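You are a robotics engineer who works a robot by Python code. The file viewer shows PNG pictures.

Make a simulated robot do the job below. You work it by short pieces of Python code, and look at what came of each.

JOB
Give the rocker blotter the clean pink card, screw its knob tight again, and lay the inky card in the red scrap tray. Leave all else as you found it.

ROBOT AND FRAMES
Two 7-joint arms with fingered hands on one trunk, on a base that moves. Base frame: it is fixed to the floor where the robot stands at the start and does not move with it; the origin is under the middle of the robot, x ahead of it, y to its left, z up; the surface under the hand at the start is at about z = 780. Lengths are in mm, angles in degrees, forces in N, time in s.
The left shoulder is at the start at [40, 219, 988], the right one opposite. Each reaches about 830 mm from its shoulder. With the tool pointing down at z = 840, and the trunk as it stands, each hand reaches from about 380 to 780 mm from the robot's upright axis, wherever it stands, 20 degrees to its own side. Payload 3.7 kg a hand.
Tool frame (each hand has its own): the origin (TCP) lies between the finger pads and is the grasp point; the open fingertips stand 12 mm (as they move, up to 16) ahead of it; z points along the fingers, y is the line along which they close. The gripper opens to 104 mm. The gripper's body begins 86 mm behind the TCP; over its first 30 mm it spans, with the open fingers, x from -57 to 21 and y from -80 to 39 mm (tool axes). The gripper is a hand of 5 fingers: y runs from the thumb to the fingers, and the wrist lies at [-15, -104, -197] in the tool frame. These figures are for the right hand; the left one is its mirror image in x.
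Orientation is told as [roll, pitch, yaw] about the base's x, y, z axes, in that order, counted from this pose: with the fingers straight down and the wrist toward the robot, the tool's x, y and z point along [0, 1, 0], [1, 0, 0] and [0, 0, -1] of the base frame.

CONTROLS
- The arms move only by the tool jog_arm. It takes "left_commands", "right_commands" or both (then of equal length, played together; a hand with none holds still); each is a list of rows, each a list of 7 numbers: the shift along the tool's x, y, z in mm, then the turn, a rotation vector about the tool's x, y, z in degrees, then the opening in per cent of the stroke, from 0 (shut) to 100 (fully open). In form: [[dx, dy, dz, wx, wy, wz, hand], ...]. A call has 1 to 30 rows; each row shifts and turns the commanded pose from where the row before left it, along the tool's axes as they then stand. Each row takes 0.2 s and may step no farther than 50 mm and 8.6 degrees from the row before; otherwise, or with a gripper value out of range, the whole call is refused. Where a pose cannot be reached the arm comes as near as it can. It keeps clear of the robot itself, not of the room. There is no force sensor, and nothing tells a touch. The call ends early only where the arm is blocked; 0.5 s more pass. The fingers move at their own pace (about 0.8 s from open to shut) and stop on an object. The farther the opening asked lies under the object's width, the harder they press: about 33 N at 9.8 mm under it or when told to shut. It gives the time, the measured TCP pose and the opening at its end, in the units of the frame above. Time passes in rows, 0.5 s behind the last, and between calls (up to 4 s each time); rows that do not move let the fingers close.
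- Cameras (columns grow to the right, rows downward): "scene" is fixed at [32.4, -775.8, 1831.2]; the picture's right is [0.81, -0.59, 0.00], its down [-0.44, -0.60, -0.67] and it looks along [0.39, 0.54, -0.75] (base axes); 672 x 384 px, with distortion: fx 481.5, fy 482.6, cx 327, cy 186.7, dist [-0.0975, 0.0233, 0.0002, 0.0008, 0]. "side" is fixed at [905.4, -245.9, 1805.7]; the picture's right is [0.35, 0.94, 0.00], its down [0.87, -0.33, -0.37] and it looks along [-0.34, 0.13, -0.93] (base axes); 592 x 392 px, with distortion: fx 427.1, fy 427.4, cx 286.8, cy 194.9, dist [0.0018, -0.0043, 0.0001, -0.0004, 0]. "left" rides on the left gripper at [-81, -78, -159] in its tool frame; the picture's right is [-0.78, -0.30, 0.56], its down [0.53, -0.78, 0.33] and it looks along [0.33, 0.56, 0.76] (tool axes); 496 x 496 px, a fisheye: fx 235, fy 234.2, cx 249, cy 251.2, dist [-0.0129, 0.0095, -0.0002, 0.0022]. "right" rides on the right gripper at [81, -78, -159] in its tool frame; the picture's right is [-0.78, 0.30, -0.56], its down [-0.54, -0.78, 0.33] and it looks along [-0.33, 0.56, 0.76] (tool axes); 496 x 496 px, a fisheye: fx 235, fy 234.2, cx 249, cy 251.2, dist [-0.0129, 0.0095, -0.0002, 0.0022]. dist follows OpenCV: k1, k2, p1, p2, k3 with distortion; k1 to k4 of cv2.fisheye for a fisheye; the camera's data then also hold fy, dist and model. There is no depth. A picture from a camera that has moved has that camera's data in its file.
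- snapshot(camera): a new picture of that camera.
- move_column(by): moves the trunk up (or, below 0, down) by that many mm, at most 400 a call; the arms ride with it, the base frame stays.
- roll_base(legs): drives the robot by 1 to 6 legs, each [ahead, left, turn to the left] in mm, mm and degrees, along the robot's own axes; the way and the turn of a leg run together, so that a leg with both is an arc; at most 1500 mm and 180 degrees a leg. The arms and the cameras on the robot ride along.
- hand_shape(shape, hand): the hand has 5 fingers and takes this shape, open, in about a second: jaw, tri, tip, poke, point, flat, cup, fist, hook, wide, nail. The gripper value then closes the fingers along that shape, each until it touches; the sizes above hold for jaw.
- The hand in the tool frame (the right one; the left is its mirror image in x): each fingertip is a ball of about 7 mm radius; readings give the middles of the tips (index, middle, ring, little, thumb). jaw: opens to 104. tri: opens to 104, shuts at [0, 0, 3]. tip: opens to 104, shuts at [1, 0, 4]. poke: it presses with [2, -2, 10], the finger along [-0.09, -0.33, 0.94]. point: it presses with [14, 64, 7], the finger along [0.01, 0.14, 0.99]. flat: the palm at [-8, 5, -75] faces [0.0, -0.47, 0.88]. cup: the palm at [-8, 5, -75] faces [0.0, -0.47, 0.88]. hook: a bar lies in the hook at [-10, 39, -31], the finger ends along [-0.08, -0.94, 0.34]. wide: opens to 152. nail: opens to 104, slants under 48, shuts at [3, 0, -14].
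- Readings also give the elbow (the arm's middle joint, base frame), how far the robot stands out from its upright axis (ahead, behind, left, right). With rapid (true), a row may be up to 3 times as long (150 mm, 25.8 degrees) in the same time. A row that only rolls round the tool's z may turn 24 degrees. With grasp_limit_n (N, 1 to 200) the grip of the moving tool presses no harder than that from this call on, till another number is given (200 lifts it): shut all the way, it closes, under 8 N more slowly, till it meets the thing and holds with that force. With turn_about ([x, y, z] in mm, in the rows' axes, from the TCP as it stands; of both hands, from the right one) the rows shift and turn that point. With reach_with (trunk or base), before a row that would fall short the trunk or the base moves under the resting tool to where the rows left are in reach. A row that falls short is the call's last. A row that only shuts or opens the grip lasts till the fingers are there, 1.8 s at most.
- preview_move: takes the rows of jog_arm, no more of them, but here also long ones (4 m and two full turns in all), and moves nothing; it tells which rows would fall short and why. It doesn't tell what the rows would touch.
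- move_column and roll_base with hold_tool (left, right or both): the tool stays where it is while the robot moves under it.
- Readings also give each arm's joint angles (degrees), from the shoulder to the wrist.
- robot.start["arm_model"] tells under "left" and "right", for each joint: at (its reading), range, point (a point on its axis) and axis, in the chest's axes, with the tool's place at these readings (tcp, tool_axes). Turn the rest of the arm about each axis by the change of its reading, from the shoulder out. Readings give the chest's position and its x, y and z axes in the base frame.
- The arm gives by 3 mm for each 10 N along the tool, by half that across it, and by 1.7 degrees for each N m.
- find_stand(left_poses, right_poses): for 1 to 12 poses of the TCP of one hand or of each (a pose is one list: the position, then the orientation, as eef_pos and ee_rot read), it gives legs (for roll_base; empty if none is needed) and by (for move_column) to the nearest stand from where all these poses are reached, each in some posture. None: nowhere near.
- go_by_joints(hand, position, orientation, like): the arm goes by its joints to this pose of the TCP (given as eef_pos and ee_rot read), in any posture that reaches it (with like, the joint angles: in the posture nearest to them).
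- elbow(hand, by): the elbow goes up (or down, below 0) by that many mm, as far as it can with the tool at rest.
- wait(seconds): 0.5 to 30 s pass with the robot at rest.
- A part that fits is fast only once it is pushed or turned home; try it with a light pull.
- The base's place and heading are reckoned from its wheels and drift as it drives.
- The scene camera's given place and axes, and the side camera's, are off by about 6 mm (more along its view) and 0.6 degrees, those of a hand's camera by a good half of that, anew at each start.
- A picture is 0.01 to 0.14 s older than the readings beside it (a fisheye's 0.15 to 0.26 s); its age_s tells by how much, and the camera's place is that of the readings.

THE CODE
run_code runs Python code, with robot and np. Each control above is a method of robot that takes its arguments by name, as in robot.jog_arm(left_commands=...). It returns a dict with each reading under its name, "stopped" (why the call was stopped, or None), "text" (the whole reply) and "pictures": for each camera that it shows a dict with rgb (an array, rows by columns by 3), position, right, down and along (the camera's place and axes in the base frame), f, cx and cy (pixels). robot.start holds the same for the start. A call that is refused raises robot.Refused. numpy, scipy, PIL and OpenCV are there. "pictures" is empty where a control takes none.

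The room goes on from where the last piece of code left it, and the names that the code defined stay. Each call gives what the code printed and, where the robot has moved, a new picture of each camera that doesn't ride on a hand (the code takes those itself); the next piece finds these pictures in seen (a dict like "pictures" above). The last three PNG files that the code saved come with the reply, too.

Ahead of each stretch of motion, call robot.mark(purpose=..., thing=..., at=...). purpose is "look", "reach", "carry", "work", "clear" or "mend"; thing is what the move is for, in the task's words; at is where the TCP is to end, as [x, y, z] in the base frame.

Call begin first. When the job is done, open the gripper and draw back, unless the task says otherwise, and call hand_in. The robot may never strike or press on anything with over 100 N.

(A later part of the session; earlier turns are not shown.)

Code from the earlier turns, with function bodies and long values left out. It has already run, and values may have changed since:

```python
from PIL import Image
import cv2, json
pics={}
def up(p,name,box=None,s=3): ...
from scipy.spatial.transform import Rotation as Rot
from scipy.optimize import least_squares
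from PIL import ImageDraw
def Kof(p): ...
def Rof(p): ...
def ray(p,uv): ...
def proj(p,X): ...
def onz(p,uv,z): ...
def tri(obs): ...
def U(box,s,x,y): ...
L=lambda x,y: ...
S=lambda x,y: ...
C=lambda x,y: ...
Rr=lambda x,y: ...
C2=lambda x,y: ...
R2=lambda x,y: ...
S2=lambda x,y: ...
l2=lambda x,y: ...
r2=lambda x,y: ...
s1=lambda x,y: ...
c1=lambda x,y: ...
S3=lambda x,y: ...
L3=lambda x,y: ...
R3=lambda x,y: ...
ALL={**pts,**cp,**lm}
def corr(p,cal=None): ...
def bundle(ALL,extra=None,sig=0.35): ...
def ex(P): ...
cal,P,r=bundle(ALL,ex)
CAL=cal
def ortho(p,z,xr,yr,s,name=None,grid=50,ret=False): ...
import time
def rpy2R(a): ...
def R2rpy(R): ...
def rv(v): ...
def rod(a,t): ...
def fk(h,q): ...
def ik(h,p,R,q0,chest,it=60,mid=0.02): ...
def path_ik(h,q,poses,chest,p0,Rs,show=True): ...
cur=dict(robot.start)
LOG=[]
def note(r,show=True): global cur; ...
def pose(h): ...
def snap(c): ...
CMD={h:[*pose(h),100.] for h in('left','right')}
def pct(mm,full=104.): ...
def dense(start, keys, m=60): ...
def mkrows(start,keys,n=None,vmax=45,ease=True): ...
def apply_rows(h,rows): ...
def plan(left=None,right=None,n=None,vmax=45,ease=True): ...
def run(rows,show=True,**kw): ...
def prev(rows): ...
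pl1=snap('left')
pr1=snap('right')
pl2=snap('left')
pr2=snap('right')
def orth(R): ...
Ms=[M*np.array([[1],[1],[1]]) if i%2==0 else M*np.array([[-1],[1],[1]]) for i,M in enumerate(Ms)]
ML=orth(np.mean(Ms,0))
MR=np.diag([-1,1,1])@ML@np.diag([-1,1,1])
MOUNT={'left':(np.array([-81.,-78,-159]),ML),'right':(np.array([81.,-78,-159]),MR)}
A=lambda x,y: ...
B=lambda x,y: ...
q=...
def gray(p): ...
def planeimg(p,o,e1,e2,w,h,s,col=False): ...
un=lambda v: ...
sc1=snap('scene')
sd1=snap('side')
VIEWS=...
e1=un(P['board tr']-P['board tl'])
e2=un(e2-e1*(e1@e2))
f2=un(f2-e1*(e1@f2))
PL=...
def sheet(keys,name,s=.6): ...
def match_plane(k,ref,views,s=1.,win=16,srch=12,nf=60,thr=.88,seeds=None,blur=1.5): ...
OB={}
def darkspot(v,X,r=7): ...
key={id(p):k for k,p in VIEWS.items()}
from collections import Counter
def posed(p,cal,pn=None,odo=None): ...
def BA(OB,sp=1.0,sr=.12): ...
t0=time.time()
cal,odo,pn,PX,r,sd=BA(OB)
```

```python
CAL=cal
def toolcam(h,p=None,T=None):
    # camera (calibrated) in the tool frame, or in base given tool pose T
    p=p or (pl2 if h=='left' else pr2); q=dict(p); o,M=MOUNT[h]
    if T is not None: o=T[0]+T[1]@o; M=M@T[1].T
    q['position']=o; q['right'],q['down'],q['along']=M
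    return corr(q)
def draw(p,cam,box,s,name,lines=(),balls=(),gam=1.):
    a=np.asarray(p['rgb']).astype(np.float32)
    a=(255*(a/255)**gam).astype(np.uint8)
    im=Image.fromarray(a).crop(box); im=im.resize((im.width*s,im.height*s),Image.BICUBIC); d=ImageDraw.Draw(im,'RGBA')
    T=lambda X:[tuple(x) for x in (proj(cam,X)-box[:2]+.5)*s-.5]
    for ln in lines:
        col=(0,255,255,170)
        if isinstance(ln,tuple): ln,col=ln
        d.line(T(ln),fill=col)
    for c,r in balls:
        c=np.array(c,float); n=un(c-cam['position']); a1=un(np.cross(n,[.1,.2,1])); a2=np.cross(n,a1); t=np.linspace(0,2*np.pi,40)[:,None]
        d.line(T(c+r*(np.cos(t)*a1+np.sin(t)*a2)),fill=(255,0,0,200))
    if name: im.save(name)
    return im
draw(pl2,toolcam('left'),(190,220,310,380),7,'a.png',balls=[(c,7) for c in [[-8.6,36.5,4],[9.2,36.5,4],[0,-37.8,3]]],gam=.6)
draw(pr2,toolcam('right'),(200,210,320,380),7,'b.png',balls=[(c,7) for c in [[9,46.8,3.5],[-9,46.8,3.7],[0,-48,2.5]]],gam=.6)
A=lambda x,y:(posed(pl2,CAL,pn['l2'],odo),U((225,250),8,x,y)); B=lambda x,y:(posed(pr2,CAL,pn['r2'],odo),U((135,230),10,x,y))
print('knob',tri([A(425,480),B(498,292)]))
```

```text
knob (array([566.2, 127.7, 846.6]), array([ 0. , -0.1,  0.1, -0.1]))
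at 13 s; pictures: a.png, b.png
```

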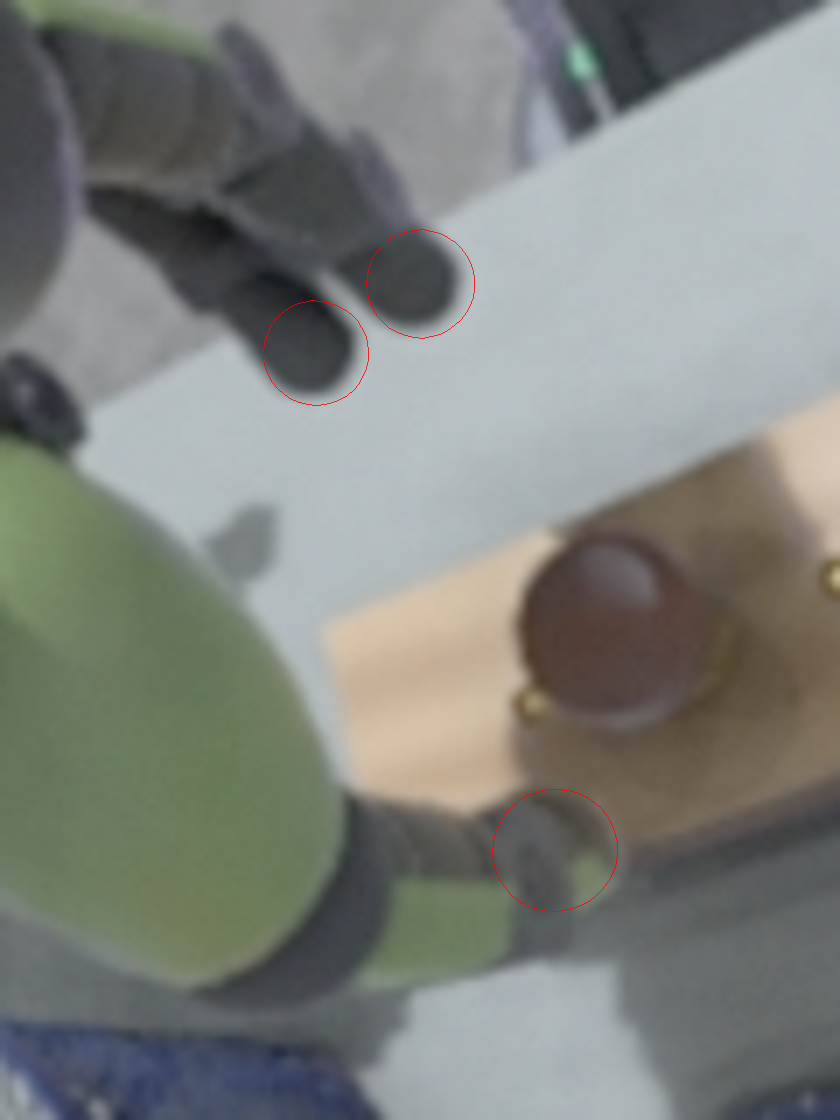

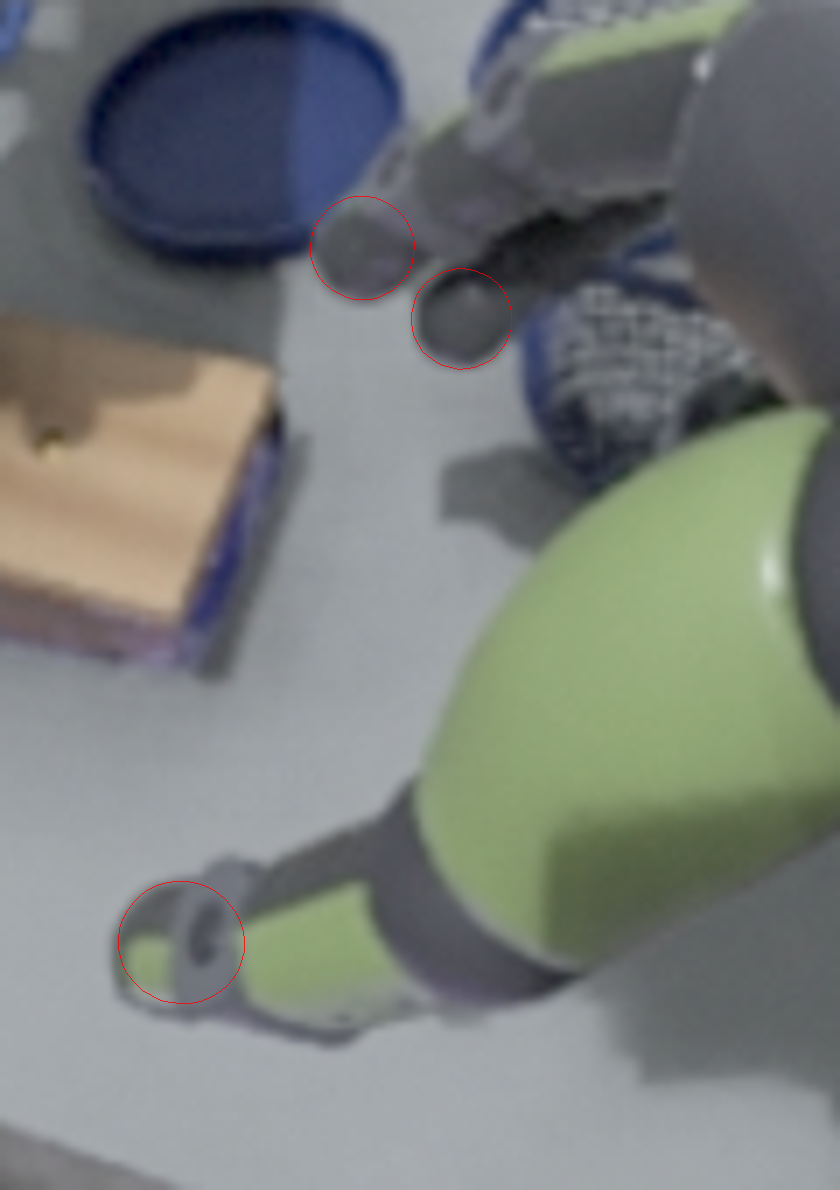

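```python
def circ(c,r,R=np.eye(3),n=48):
    t=np.linspace(0,2*np.pi,n); return np.array(c)+(np.c_[r*np.cos(t),r*np.sin(t),0*t])@R.T
def seg(a,b,n=12): return np.linspace(a,b,n)
def poly(pts,n=10): return np.vstack([seg(a,b,n) for a,b in zip(pts,list(pts[1:])+[pts[0]])])
cs=np.array([PX['m_'+n] for n in['near-right','far-right','far-left','near-left']]); cen=cs.mean(0)
uax=un(cs[2]+cs[3]-cs[0]-cs[1]); print(cen,uax,np.degrees(np.arctan2(-uax[0],uax[1])),np.linalg.norm(cs[2]+cs[3]-cs[0]-cs[1])/2,np.linalg.norm(cs[1]+cs[2]-cs[0]-cs[3])/2)
def knobl(c,R=np.eye(3),dz=0): return [circ(c+R@[0,0,z+dz],r,R) for z,r in[(0,10),(17,13.5),(27,13.5)]]
ims=[]
for v,box in[('r0',(0,145,60,205)),('r2',(160,235,220,295)),('l1',(435,250,495,310)),('l2',(255,280,315,340))]:
    cam=posed(VIEWS[v],CAL,pn[v],odo if v[1]!='0' else None)
    ims.append(np.array(draw(VIEWS[v],cam,box,10,None,lines=knobl(cen)+[poly(cs)],gam=.55)))
Image.fromarray(np.vstack([np.hstack(ims[:2]),np.hstack(ims[2:])])).save('a.png')
Image.fromarray(planeimg(VIEWS['r0'],*PL['b1'][:3],300,320,4,True)).save('b.png')
Image.fromarray(planeimg(VIEWS['sc1'],*PL['b1'][:3],440,320,3,True)).save('c.png')
```

```text
[565.6 127.6 823.5] [-0.1  1.   0. ] 3.9045250553539184 127.65375951019514 53.53418062799972
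at 13 s; pictures: a.png, b.png, c.png
```

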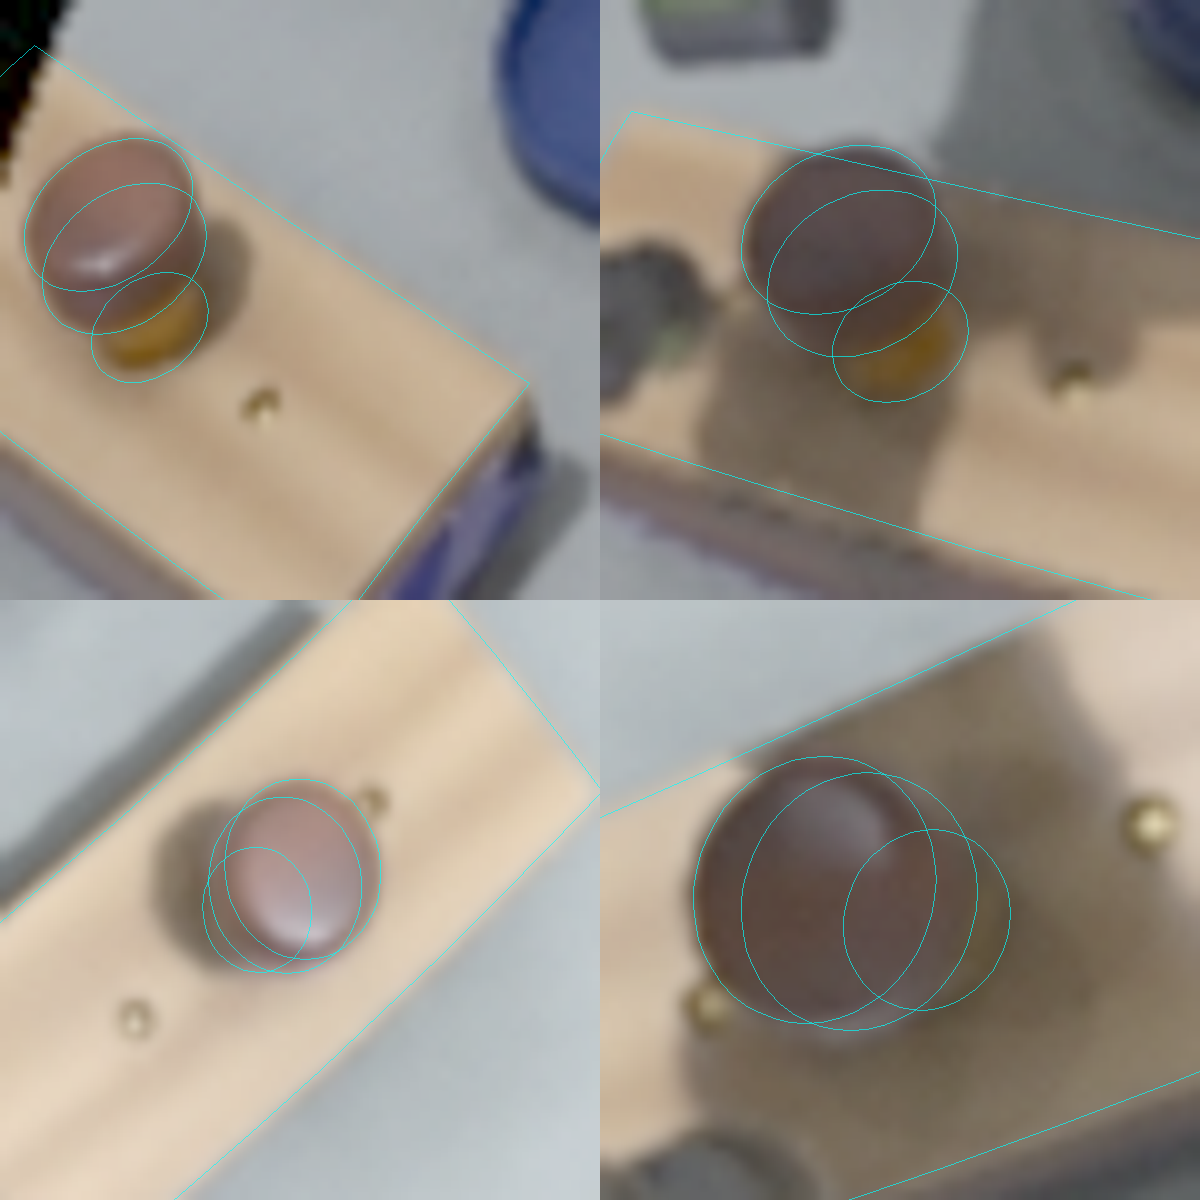

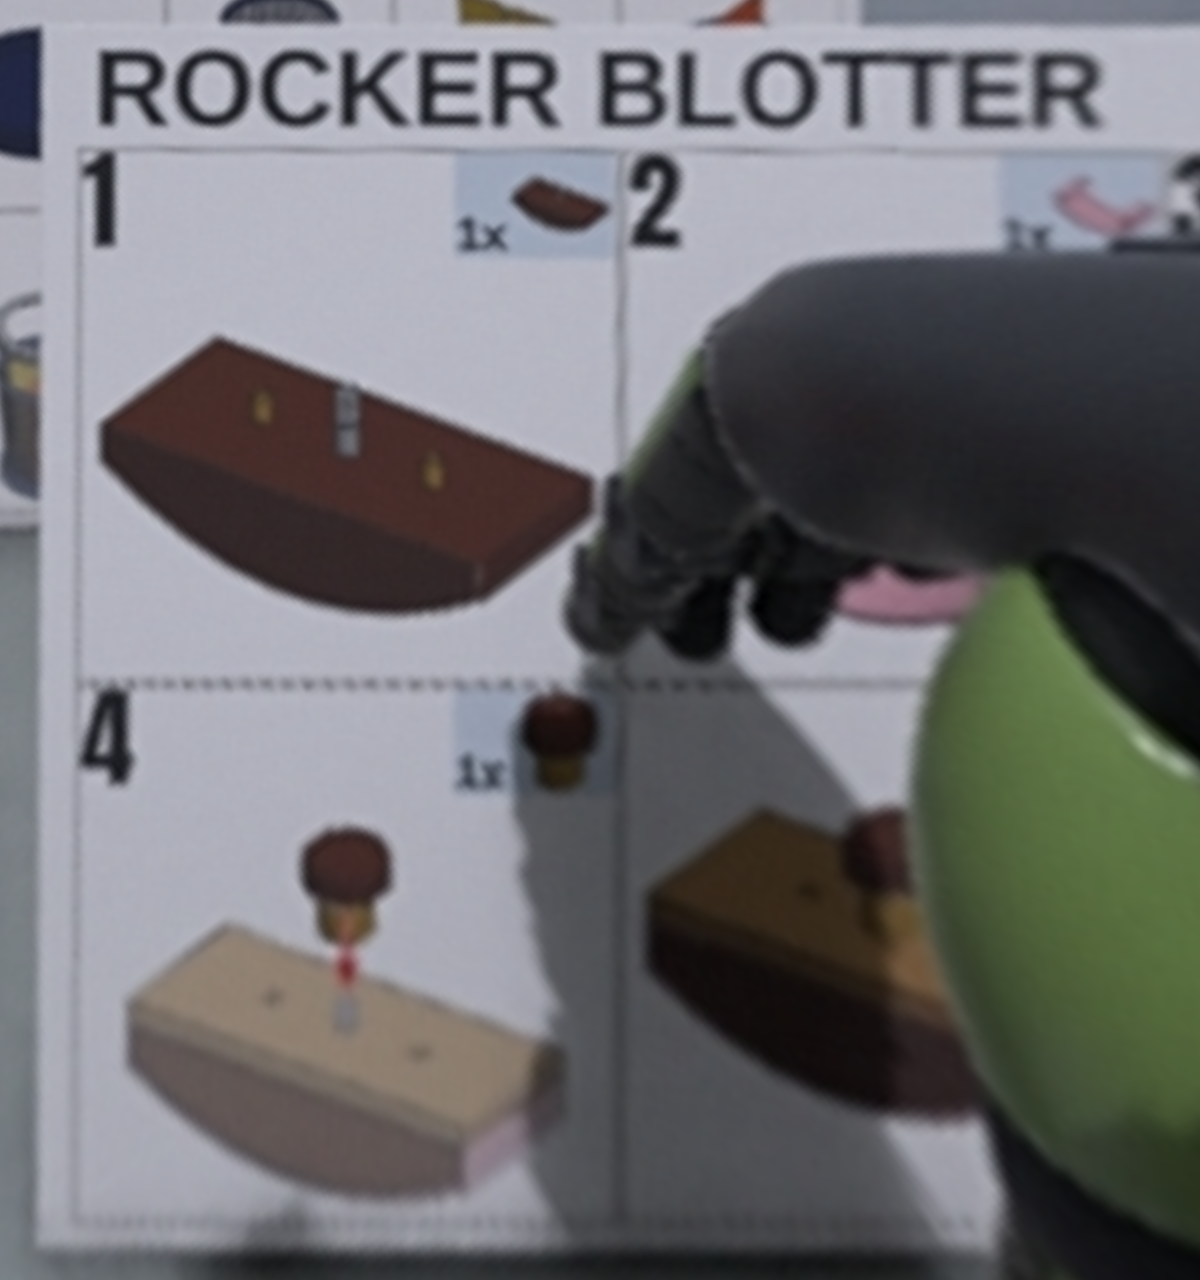

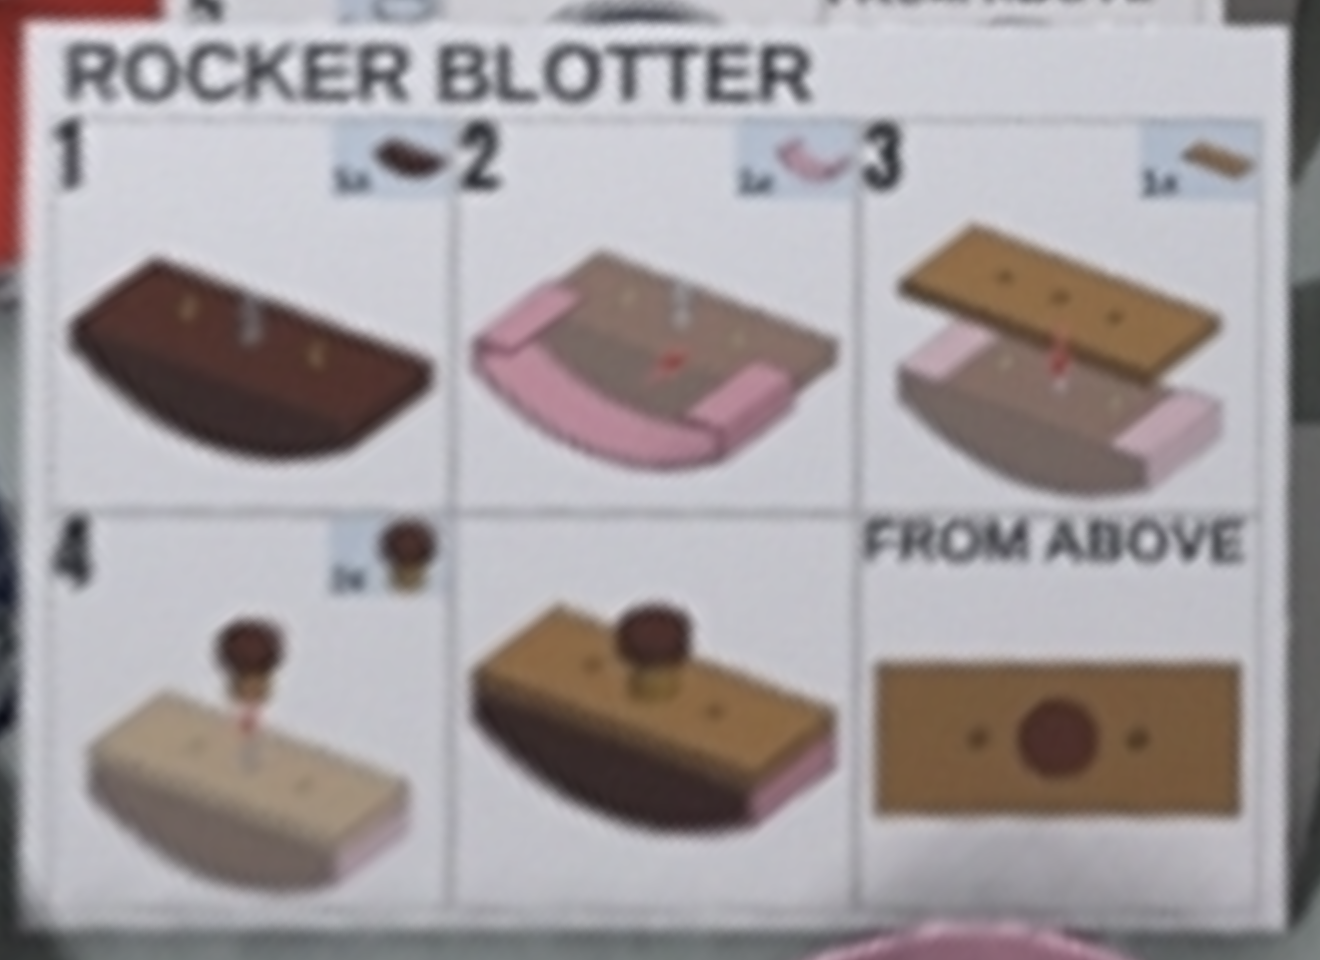

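```python
def truepose(h,p=None):
    # mean of the TCP reading and of the pose that the camera's data imply
    t,R=pose(h)
    if p is None: return t,R
    o,M=MOUNT[h]; R2=orth(Rof(p).T@M); Rm=orth(R+R2); return (t+p['position']-Rm@o)/2,Rm
tl,Rl=truepose('left',pl2); tr_,Rr_=truepose('right',pr2); print(tl,tr_)
# re-anchor my record of the commanded pose on the measured one
CMD['left'][0]=tl+[.3,.3,.2]; CMD['right'][0]=(CMD['right'][0]+tr_)/2
Rk=lambda psi:rpy2R([0,0,psi])
def hold(h,g,n=1): return [[0,0,0,0,0,0,float(g)]]*n
knob=np.array([565.8,127.7,845.5])
rows=plan(left=[(knob+[0,0,3.5]-Rk(-170)@[0,.3,0],Rk(-170),pct(46))],vmax=15)
rows['left']+=hold('left',0)
robot.mark(purpose='reach',thing='blotter knob',at=[566,128,849])
r=run(rows,grasp_limit_n=25); print(cur['left_fingertips'])
pl3=snap('left'); pr3=snap('right')
up(pl3,'a.png',(200,220,380,400),6); up(pr3,'b.png',(125,200,265,330),8)
```

```text
[563.9 129.  895.3] [524.7  15.4 905.2]
t 15.6 stopped: None
  left [566.0, 126.8, 849.4] [0.2, 0.0, -170.1] open 17.9 q [  91.   11.  -90.   67.  126. -104. -110.]
  right [525.5, 14.3, 905.3] [41.9, 0.2, 4.9] open 81.8 q [  53.   62.  -47.  138. -115.   58. -100.]
  err left [-0.1 -1.   0.4] [-0.2 -0.  -0.1]
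[[-8.7, 14.1, 4.3], [9.0, 14.5, 4.6], [24.5, -7.0, -56.4], [35.8, -8.5, -64.2], [-0.1, -19.8, 3.6]]
at 16 s; pictures: scene, side, a.png, b.png
```

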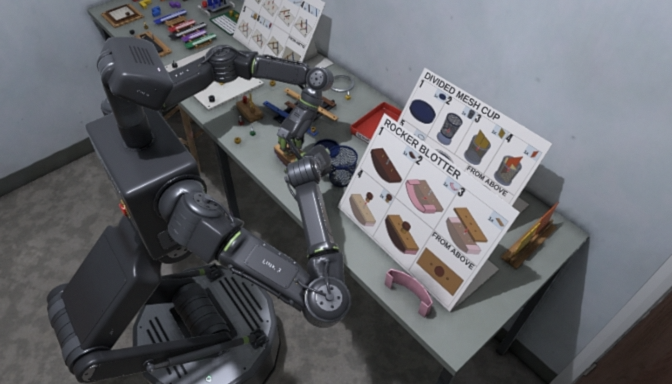

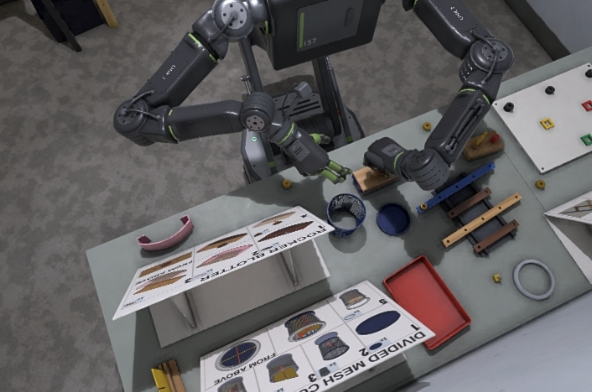

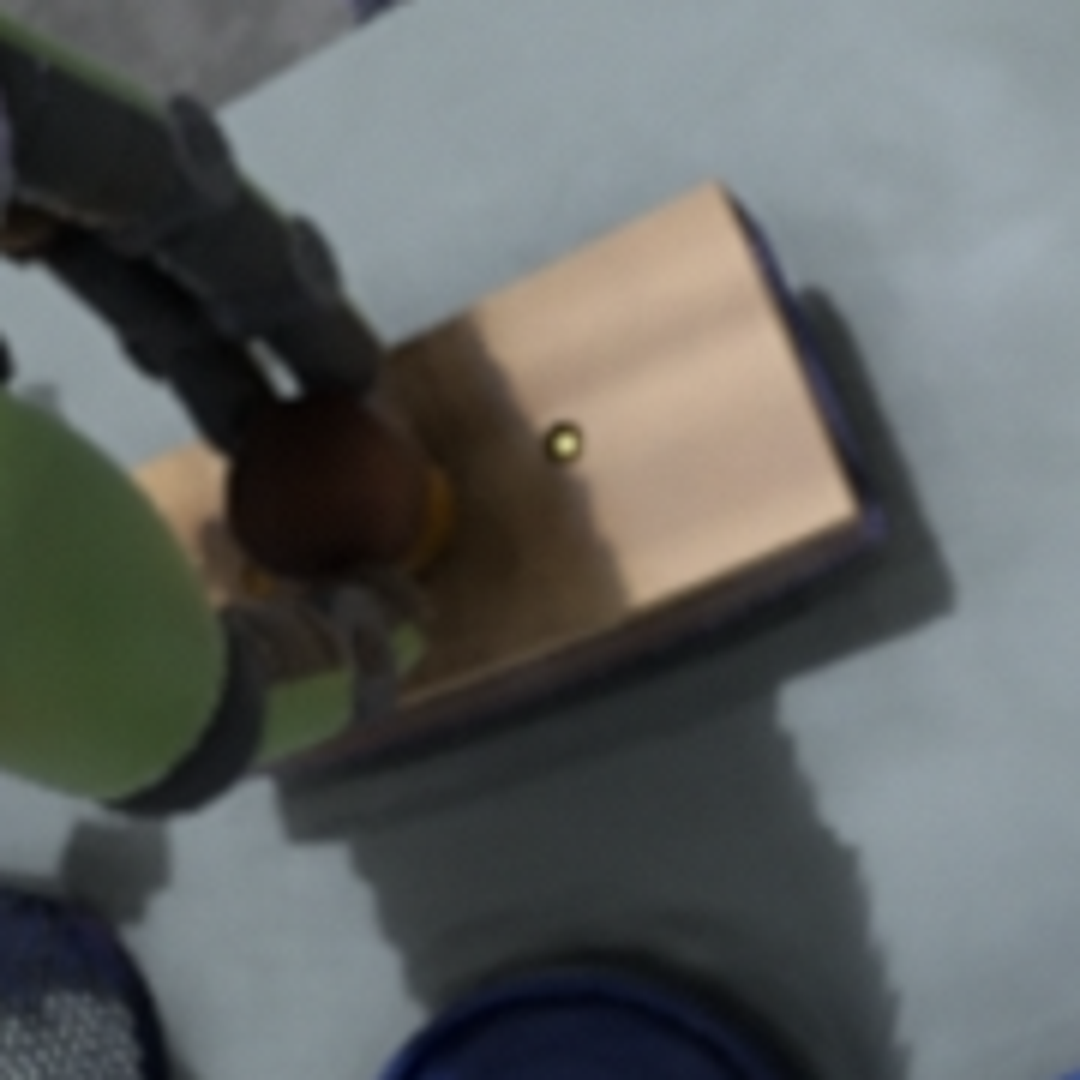

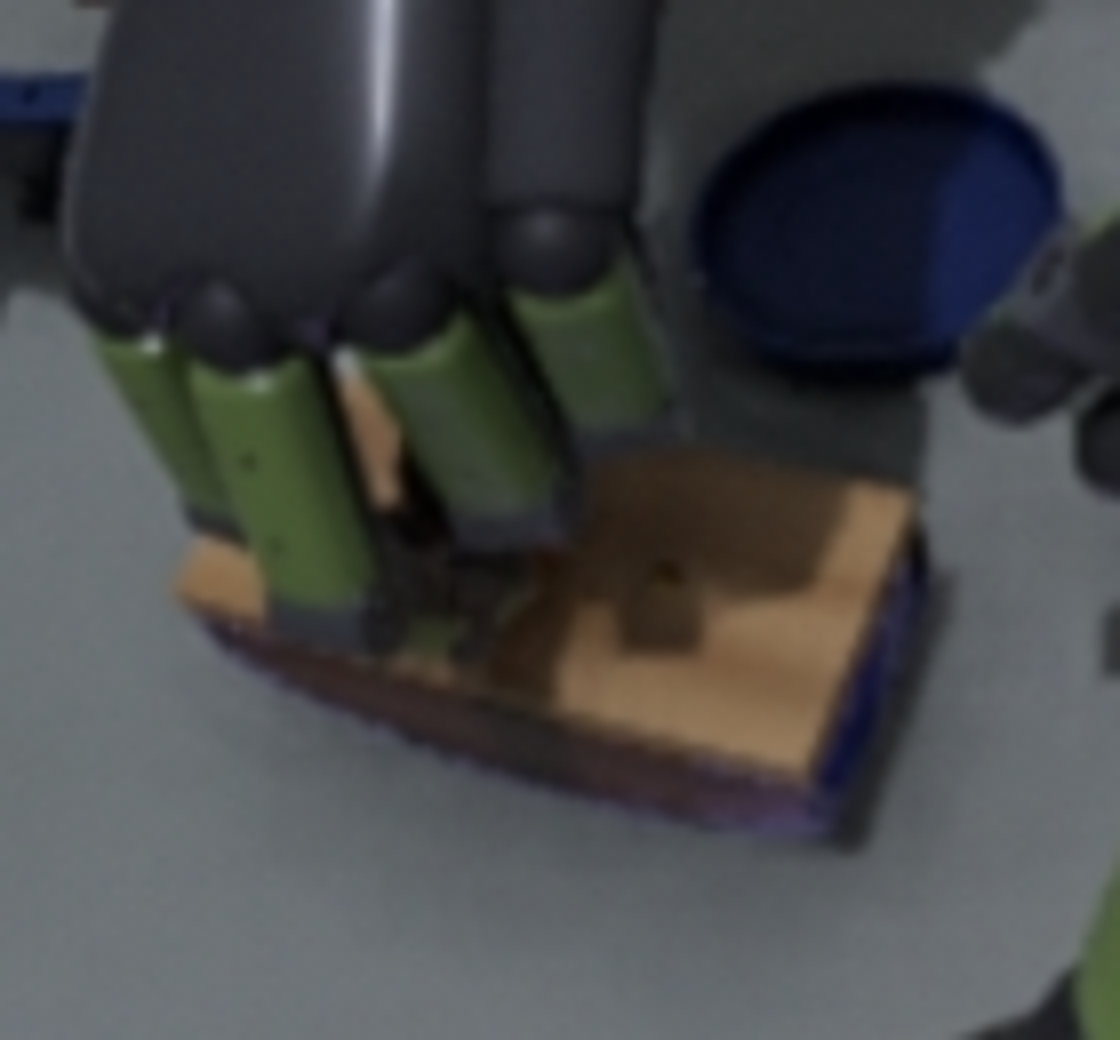

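```python
p0=CMD['left'][0].copy(); sh=np.array([-26,32,0.])
Rs=rpy2R([42,0,4]); Bc=np.array([540.3,159.5]); ub=np.array([-np.sin(np.radians(4)),np.cos(np.radians(4)),0])
ps=np.r_[Bc,809]-42*ub
rows=plan(left=[(p0+[-2,2,7],Rk(-170),0),(p0+sh+[2,-2,7],Rk(-170),0),(p0+sh+[0,0,.3],Rk(-170),0)],
          right=[(ps-Rs[:,2]*60+[-8,0,0],Rs,pct(80)),(ps-Rs[:,2]*38,Rs,pct(78))],n=6)
prev(rows)
robot.mark(purpose='carry',thing='rocker blotter',at=[float(x) for x in p0+sh])
r=run(rows)
pl4=snap('left'); pr4=snap('right')
up(pl4,'a.png',(200,220,380,400),6); up(pr4,'b.png',(150,200,330,380),6)
```

```text
6 rows: every row is in reach
left fingertips at the last pose, as now bent (base frame): [[526.0, 167.0, 846.0], [529.0, 149.0, 846.0], [552.0, 137.0, 907.0], [555.0, 127.0, 914.0], [561.0, 164.0, 847.0]]
right fingertips at the last pose, as now bent (base frame): [[590.0, 105.0, 841.0], [591.0, 92.0, 829.0], [541.0, 36.0, 863.0], [541.0, 24.0, 860.0], [496.0, 91.0, 835.0]]
t 17.4 stopped: None
  left [544.2, 157.7, 861.9] [1.0, 0.7, -169.9] open 11.5 q [  91.   19.  -88.   79.  126. -103. -105.]
  right [542.9, 91.8, 837.1] [41.8, 0.1, 4.0] open 79.3 q [  47.   44.  -57.  132. -139.   62.  -92.]
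  err left [ 4.1 -2.1 12.6] [-0.9 -0.9  0.1]
  err right [-2.1 -0.4 -0.1] [-0.2  0.1  0. ]
at 17 s; pictures: scene, side, a.png, b.png
```

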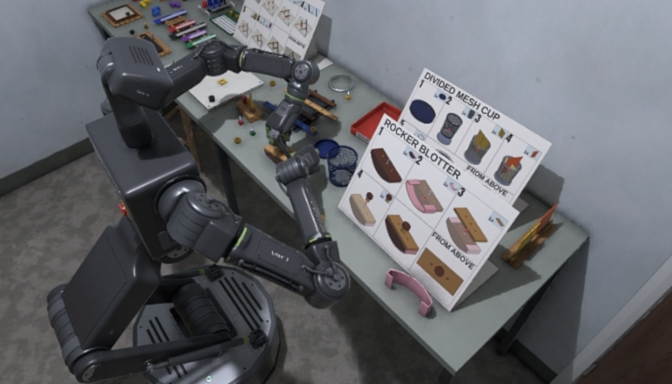

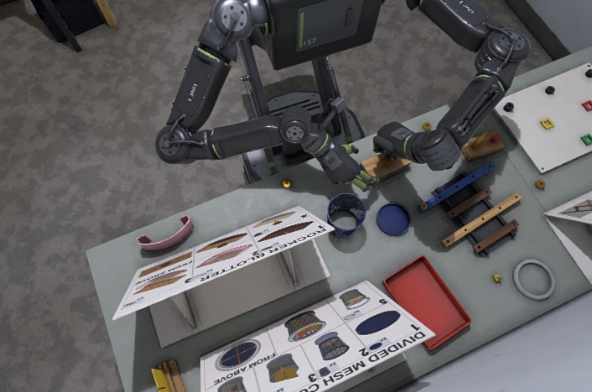

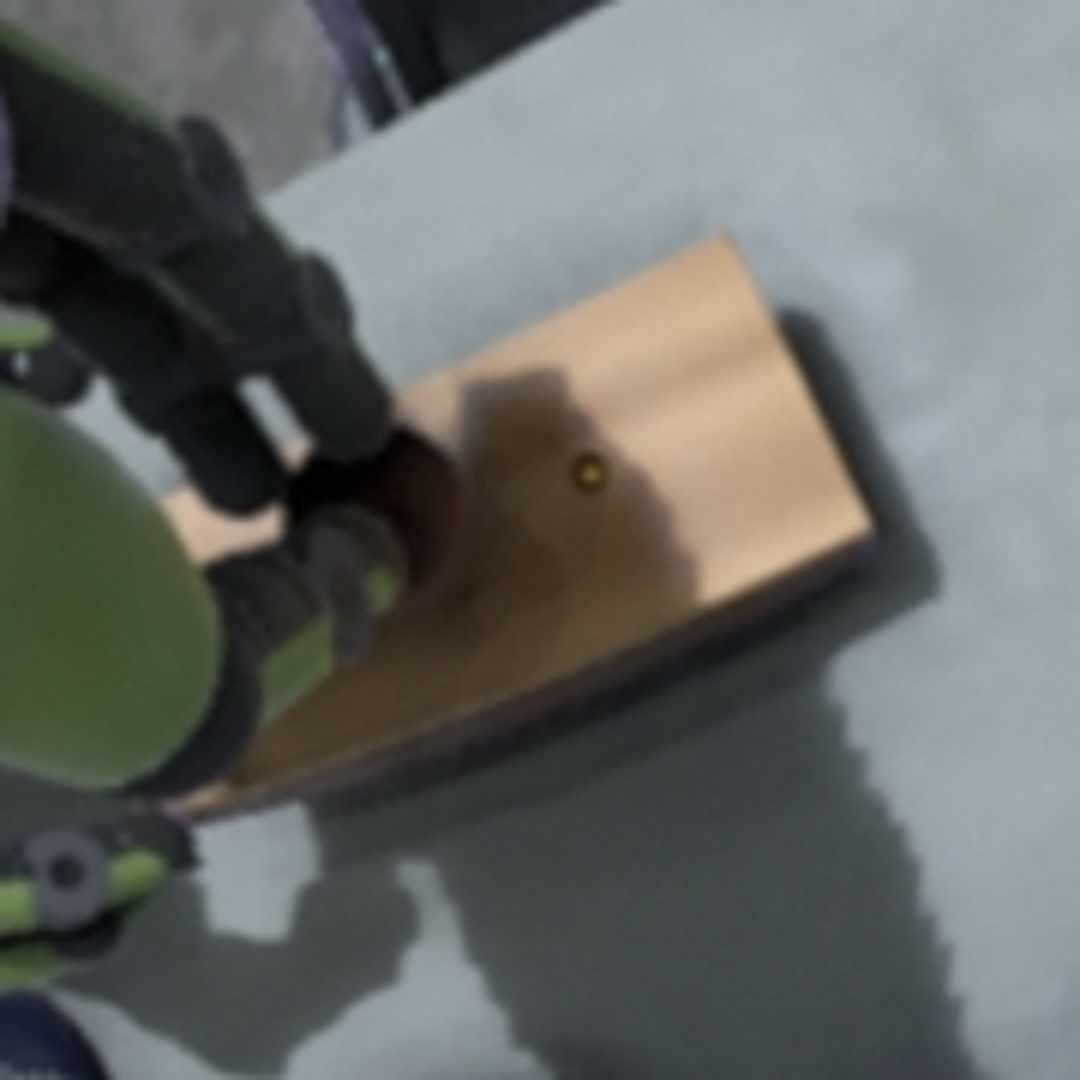

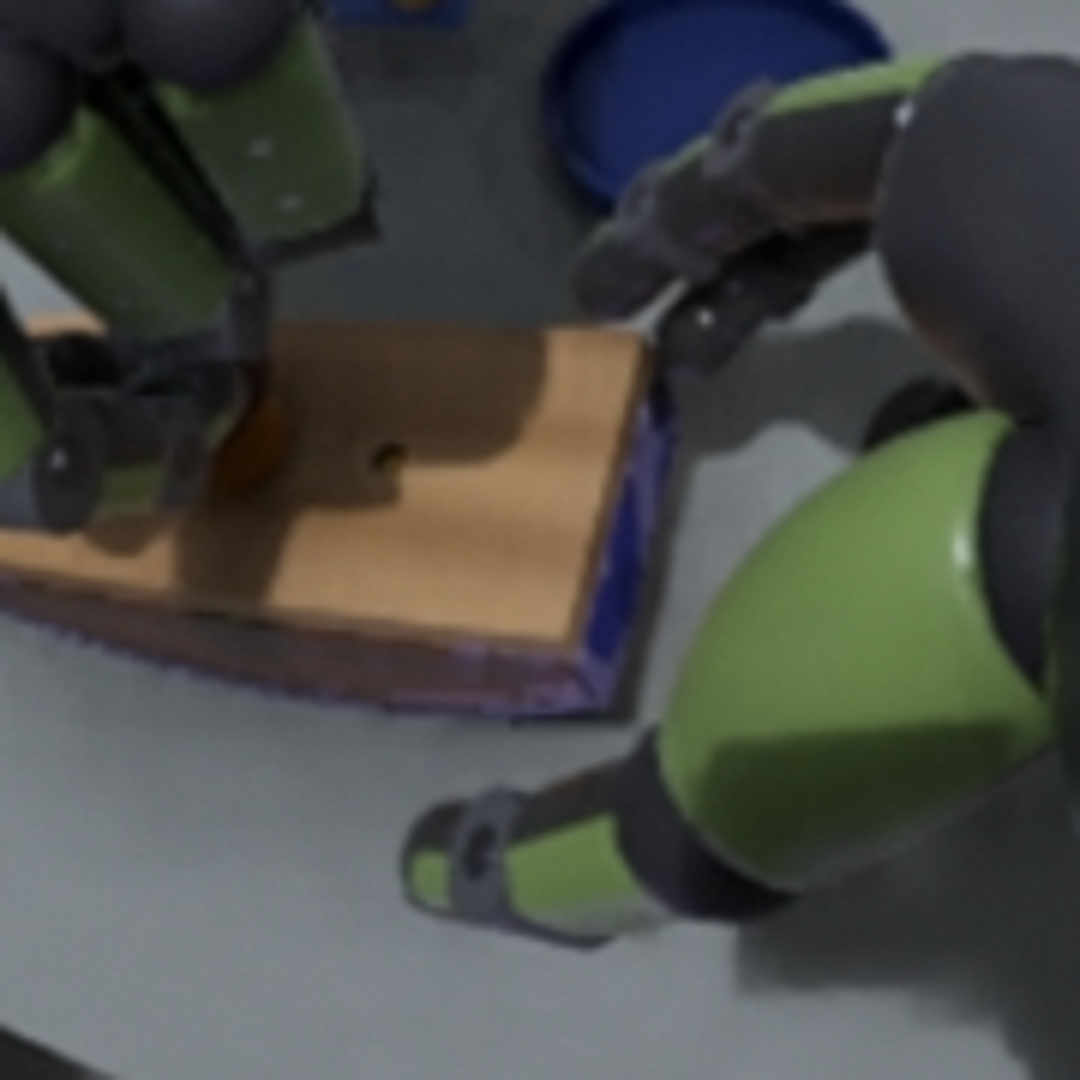

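```python
from scipy.ndimage import map_coordinates
def lin(p):
    return (np.asarray(p['rgb']).astype(np.float32)/255)
def samp(I,uv):
    return np.stack([map_coordinates(I[...,c],[uv[...,1],uv[...,0]],order=3,mode='nearest') for c in range(I.shape[2])],-1)
def edges(p,cam,X,Tn,rng=3.,chan=None,sign=None):
    # X points, Tn tangents (3D); returns measured edge pixels, normals, strength
    I=lin(p); uv=proj(cam,X); t=proj(cam,X+.2*Tn)-uv; t/=np.linalg.norm(t,axis=1)[:,None]; n=np.c_[-t[:,1],t[:,0]]
    s=np.arange(-rng-1,rng+1.01,.1); al=np.array([-1,0,1.])
    G=uv[:,None,None,:]+s[None,:,None,None]*n[:,None,None,:]+al[None,None,:,None]*t[:,None,None,:]
    V=samp(I,G).mean(2)
    if chan is not None: V=(V@np.array(chan,float))[...,None]
    from scipy.ndimage import gaussian_filter1d
    D=gaussian_filter1d(V,5,axis=1,order=1)*10
    g=np.linalg.norm(D,axis=2) if sign is None else np.maximum(sign*D[...,0],0)
    g[:,:10]=0; g[:,-10:]=0; k=g.argmax(1)
    ok=(k>10)&(k<len(s)-11)
    return uv+s[k][:,None]*n,n,g.max(1)*ok
def pnp(obs,T0):
    # obs: list of (cam, model point, pixel)
    def f(x):
        R=rv(x[3:])@T0[1]; t=T0[0]+x[:3]
        return np.concatenate([proj(c,t+R@np.array(m,float))[0]-uv for c,m,uv in obs])
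    r=least_squares(f,np.zeros(6)); return (T0[0]+r.x[:3],rv(r.x[3:])@T0[1]),r.fun
def eul(R): return Rot.from_matrix(R).as_euler('xyz',degrees=True)
def camof(p):
    h=p['cam']; t,R=p['L' if h=='left' else 'R']; o,M=MOUNT[h]; Rm=orth(R+orth(Rof(p).T@M)); tm=(t+p['position']-Rm@o)/2
    p['T']=(tm,Rm); return toolcam(h,p,(tm,Rm))
# blotter frame: x = width (away from robot), y = length (left), z = up, origin mid plate top
hw,hl=27.,64.
c3l,c3r,c4l,c4r=[camof(p) for p in(pl3,pr3,pl4,pr4)]
a=lambda x,y:U((200,220),6,x,y)
T3,f=pnp([(c3l,[-hw,hl,0],a(717,178)),(c3l,[hw,hl,0],a(860,515)),(c3l,[0,28,0],a(564,443)),(c3r,[hw,-hl,0],U((125,200),8,914,492)),(c3r,[-hw,-hl,0],U((125,200),8,806,782)),(c3r,[-hw,hl,0],U((125,200),8,172,592)),(c3r,[0,-28,0],U((125,200),8,667,577))],(cen,rv([0,0,4])))
print(T3[0],eul(T3[1]),f)
b=lambda x,y:U((150,200),6,x,y)
T4,f=pnp([(c4l,[-hw,hl,0],a(727,230)),(c4l,[hw,hl,0],a(872,530)),(c4l,[0,28,0],a(589,472)),(c4r,[hw,-hl,0],b(646,334)),(c4r,[-hw,-hl,0],b(566,640)),(c4r,[0,-28,0],b(387,460))],(cen+sh,rv([0,0,4])))
print(T4[0],eul(T4[1]),f); print(cur['left_fingertips'],pl3['T'][0],pl4['T'][0])
```

```text
[567.6 127.3 825. ] [ 0.3 -1.9  4.4] [ 0.6 -0.1 -0.5 -0.2 -0.   0.2  0.5  0.1  0.2 -0.7 -0.2 -0.  -0.3  0.6]
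[547.2 154.6 825. ] [-11.4   1.4   7. ] [ 0.7 -0.4 -0.1 -0.2  0.3 -0.5  1.1 -0.8 -0.7  0.1  1.1  0.2]
[[-8.5, 7.0, 2.3], [10.7, 6.3, 1.7], [25.4, -4.8, -65.0], [36.6, -6.1, -70.3], [-0.8, -12.9, 0.7]] [565.4 127.4 848.9] [543.4 157.5 861.2]
at 17 s; pictures: none, as the robot has not moved
```

```python
print([ (l['time_s'],l['chest position']) for l in LOG[-6:]])
robot.mark(purpose='mend',thing='blotter knob',at=[547,148,867])
rows=plan(left=[([543,155,858],Rk(-170),0),([547,148,863],Rk(-170),0)],n=3)
r1=mkrows([np.array([547,148,863.]),Rk(-170),0],[([547,148,867],Rk(-170),pct(48))],1)
rows['left']+=r1
pr_=CMD['right'][0]
rows['right']=mkrows(CMD['right'],[(pr_+[5,0,0],Rs,pct(80))],4,ease=False)
r=run(rows)
pl5=snap('left'); pr5=snap('right')
up(pl5,'a.png',(200,220,380,400),6); up(pr5,'b.png',(150,200,330,380),6)
```

```text
[(15.6, [135.1, 107.3, 1040.8]), (15.6, [135.1, 107.3, 1040.8]), (15.6, [135.1, 107.3, 1040.8]), (17.4, [134.6, 107.1, 1041.0]), (17.4, [134.6, 107.1, 1041.0]), (17.4, [134.6, 107.1, 1041.0])]
t 18.7 stopped: None
  left [548.2, 149.7, 868.2] [0.3, -0.1, -170.1] open 36.0 q [  93.   16.  -89.   76.  127. -104. -106.]
  right [546.7, 91.4, 837.7] [41.8, 0.0, 4.0] open 81.2 q [  48.   44.  -57.  131. -138.   62.  -93.]
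  err left [1.2 1.7 1.2] [-0.3  0.  -0.1]
  err right [-3.3 -0.8  0.5] [-0.2 -0.  -0. ]
at 19 s; pictures: scene, side, a.png, b.png
```

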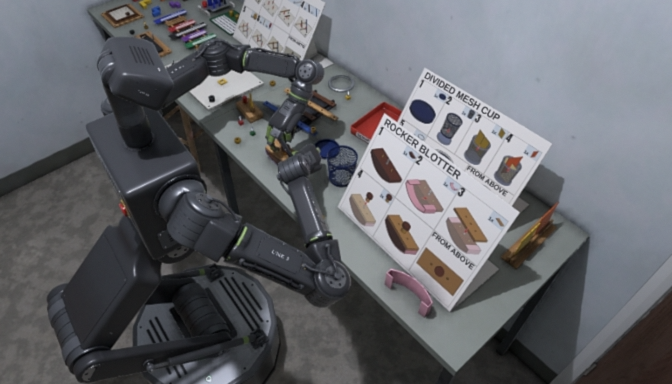

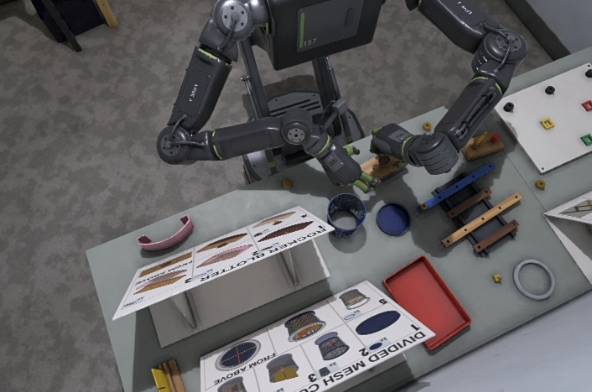

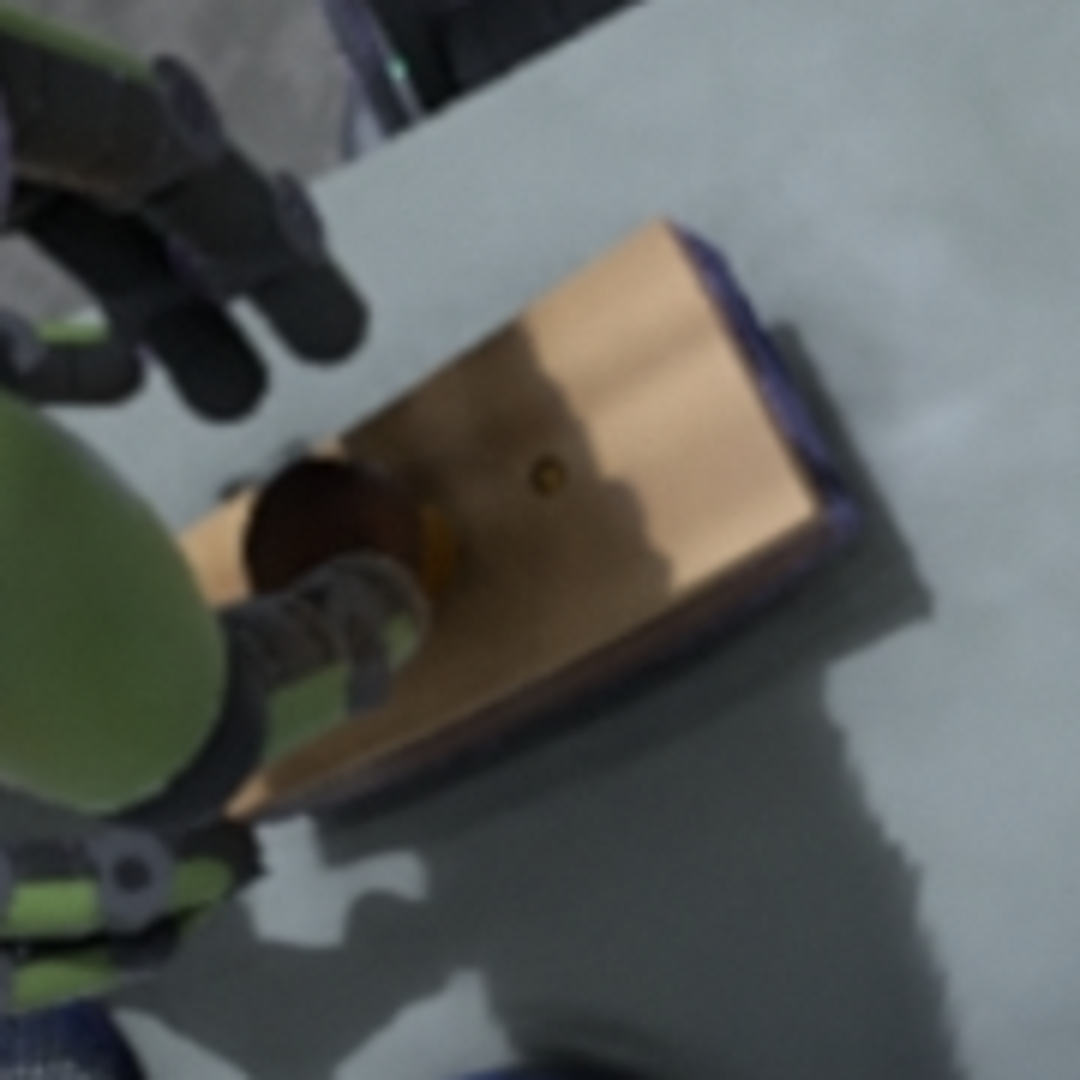

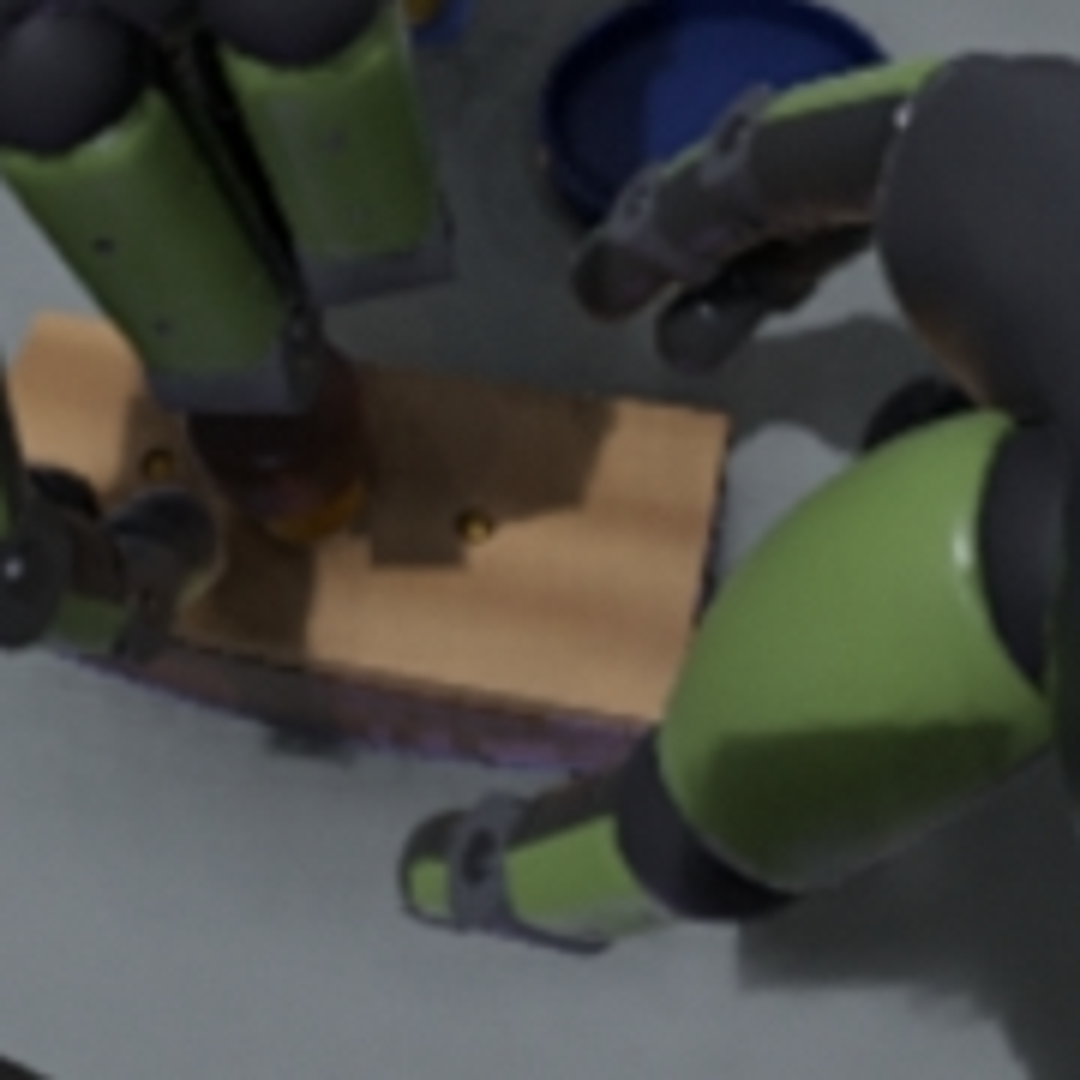

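```python
pl5=snap('left'); pr5=snap('right'); print(cur['time_s'],cur['left_eef_pos'],cur['right_eef_pos'],cur['left_opening'])
up(pl5,'a.png',(200,220,380,400),6); up(pr5,'b.png',(130,200,310,380),6)
```

```text
18.7 [548.2, 149.7, 868.2] [546.7, 91.4, 837.7] 36.0
at 20 s; pictures: a.png, b.png
```

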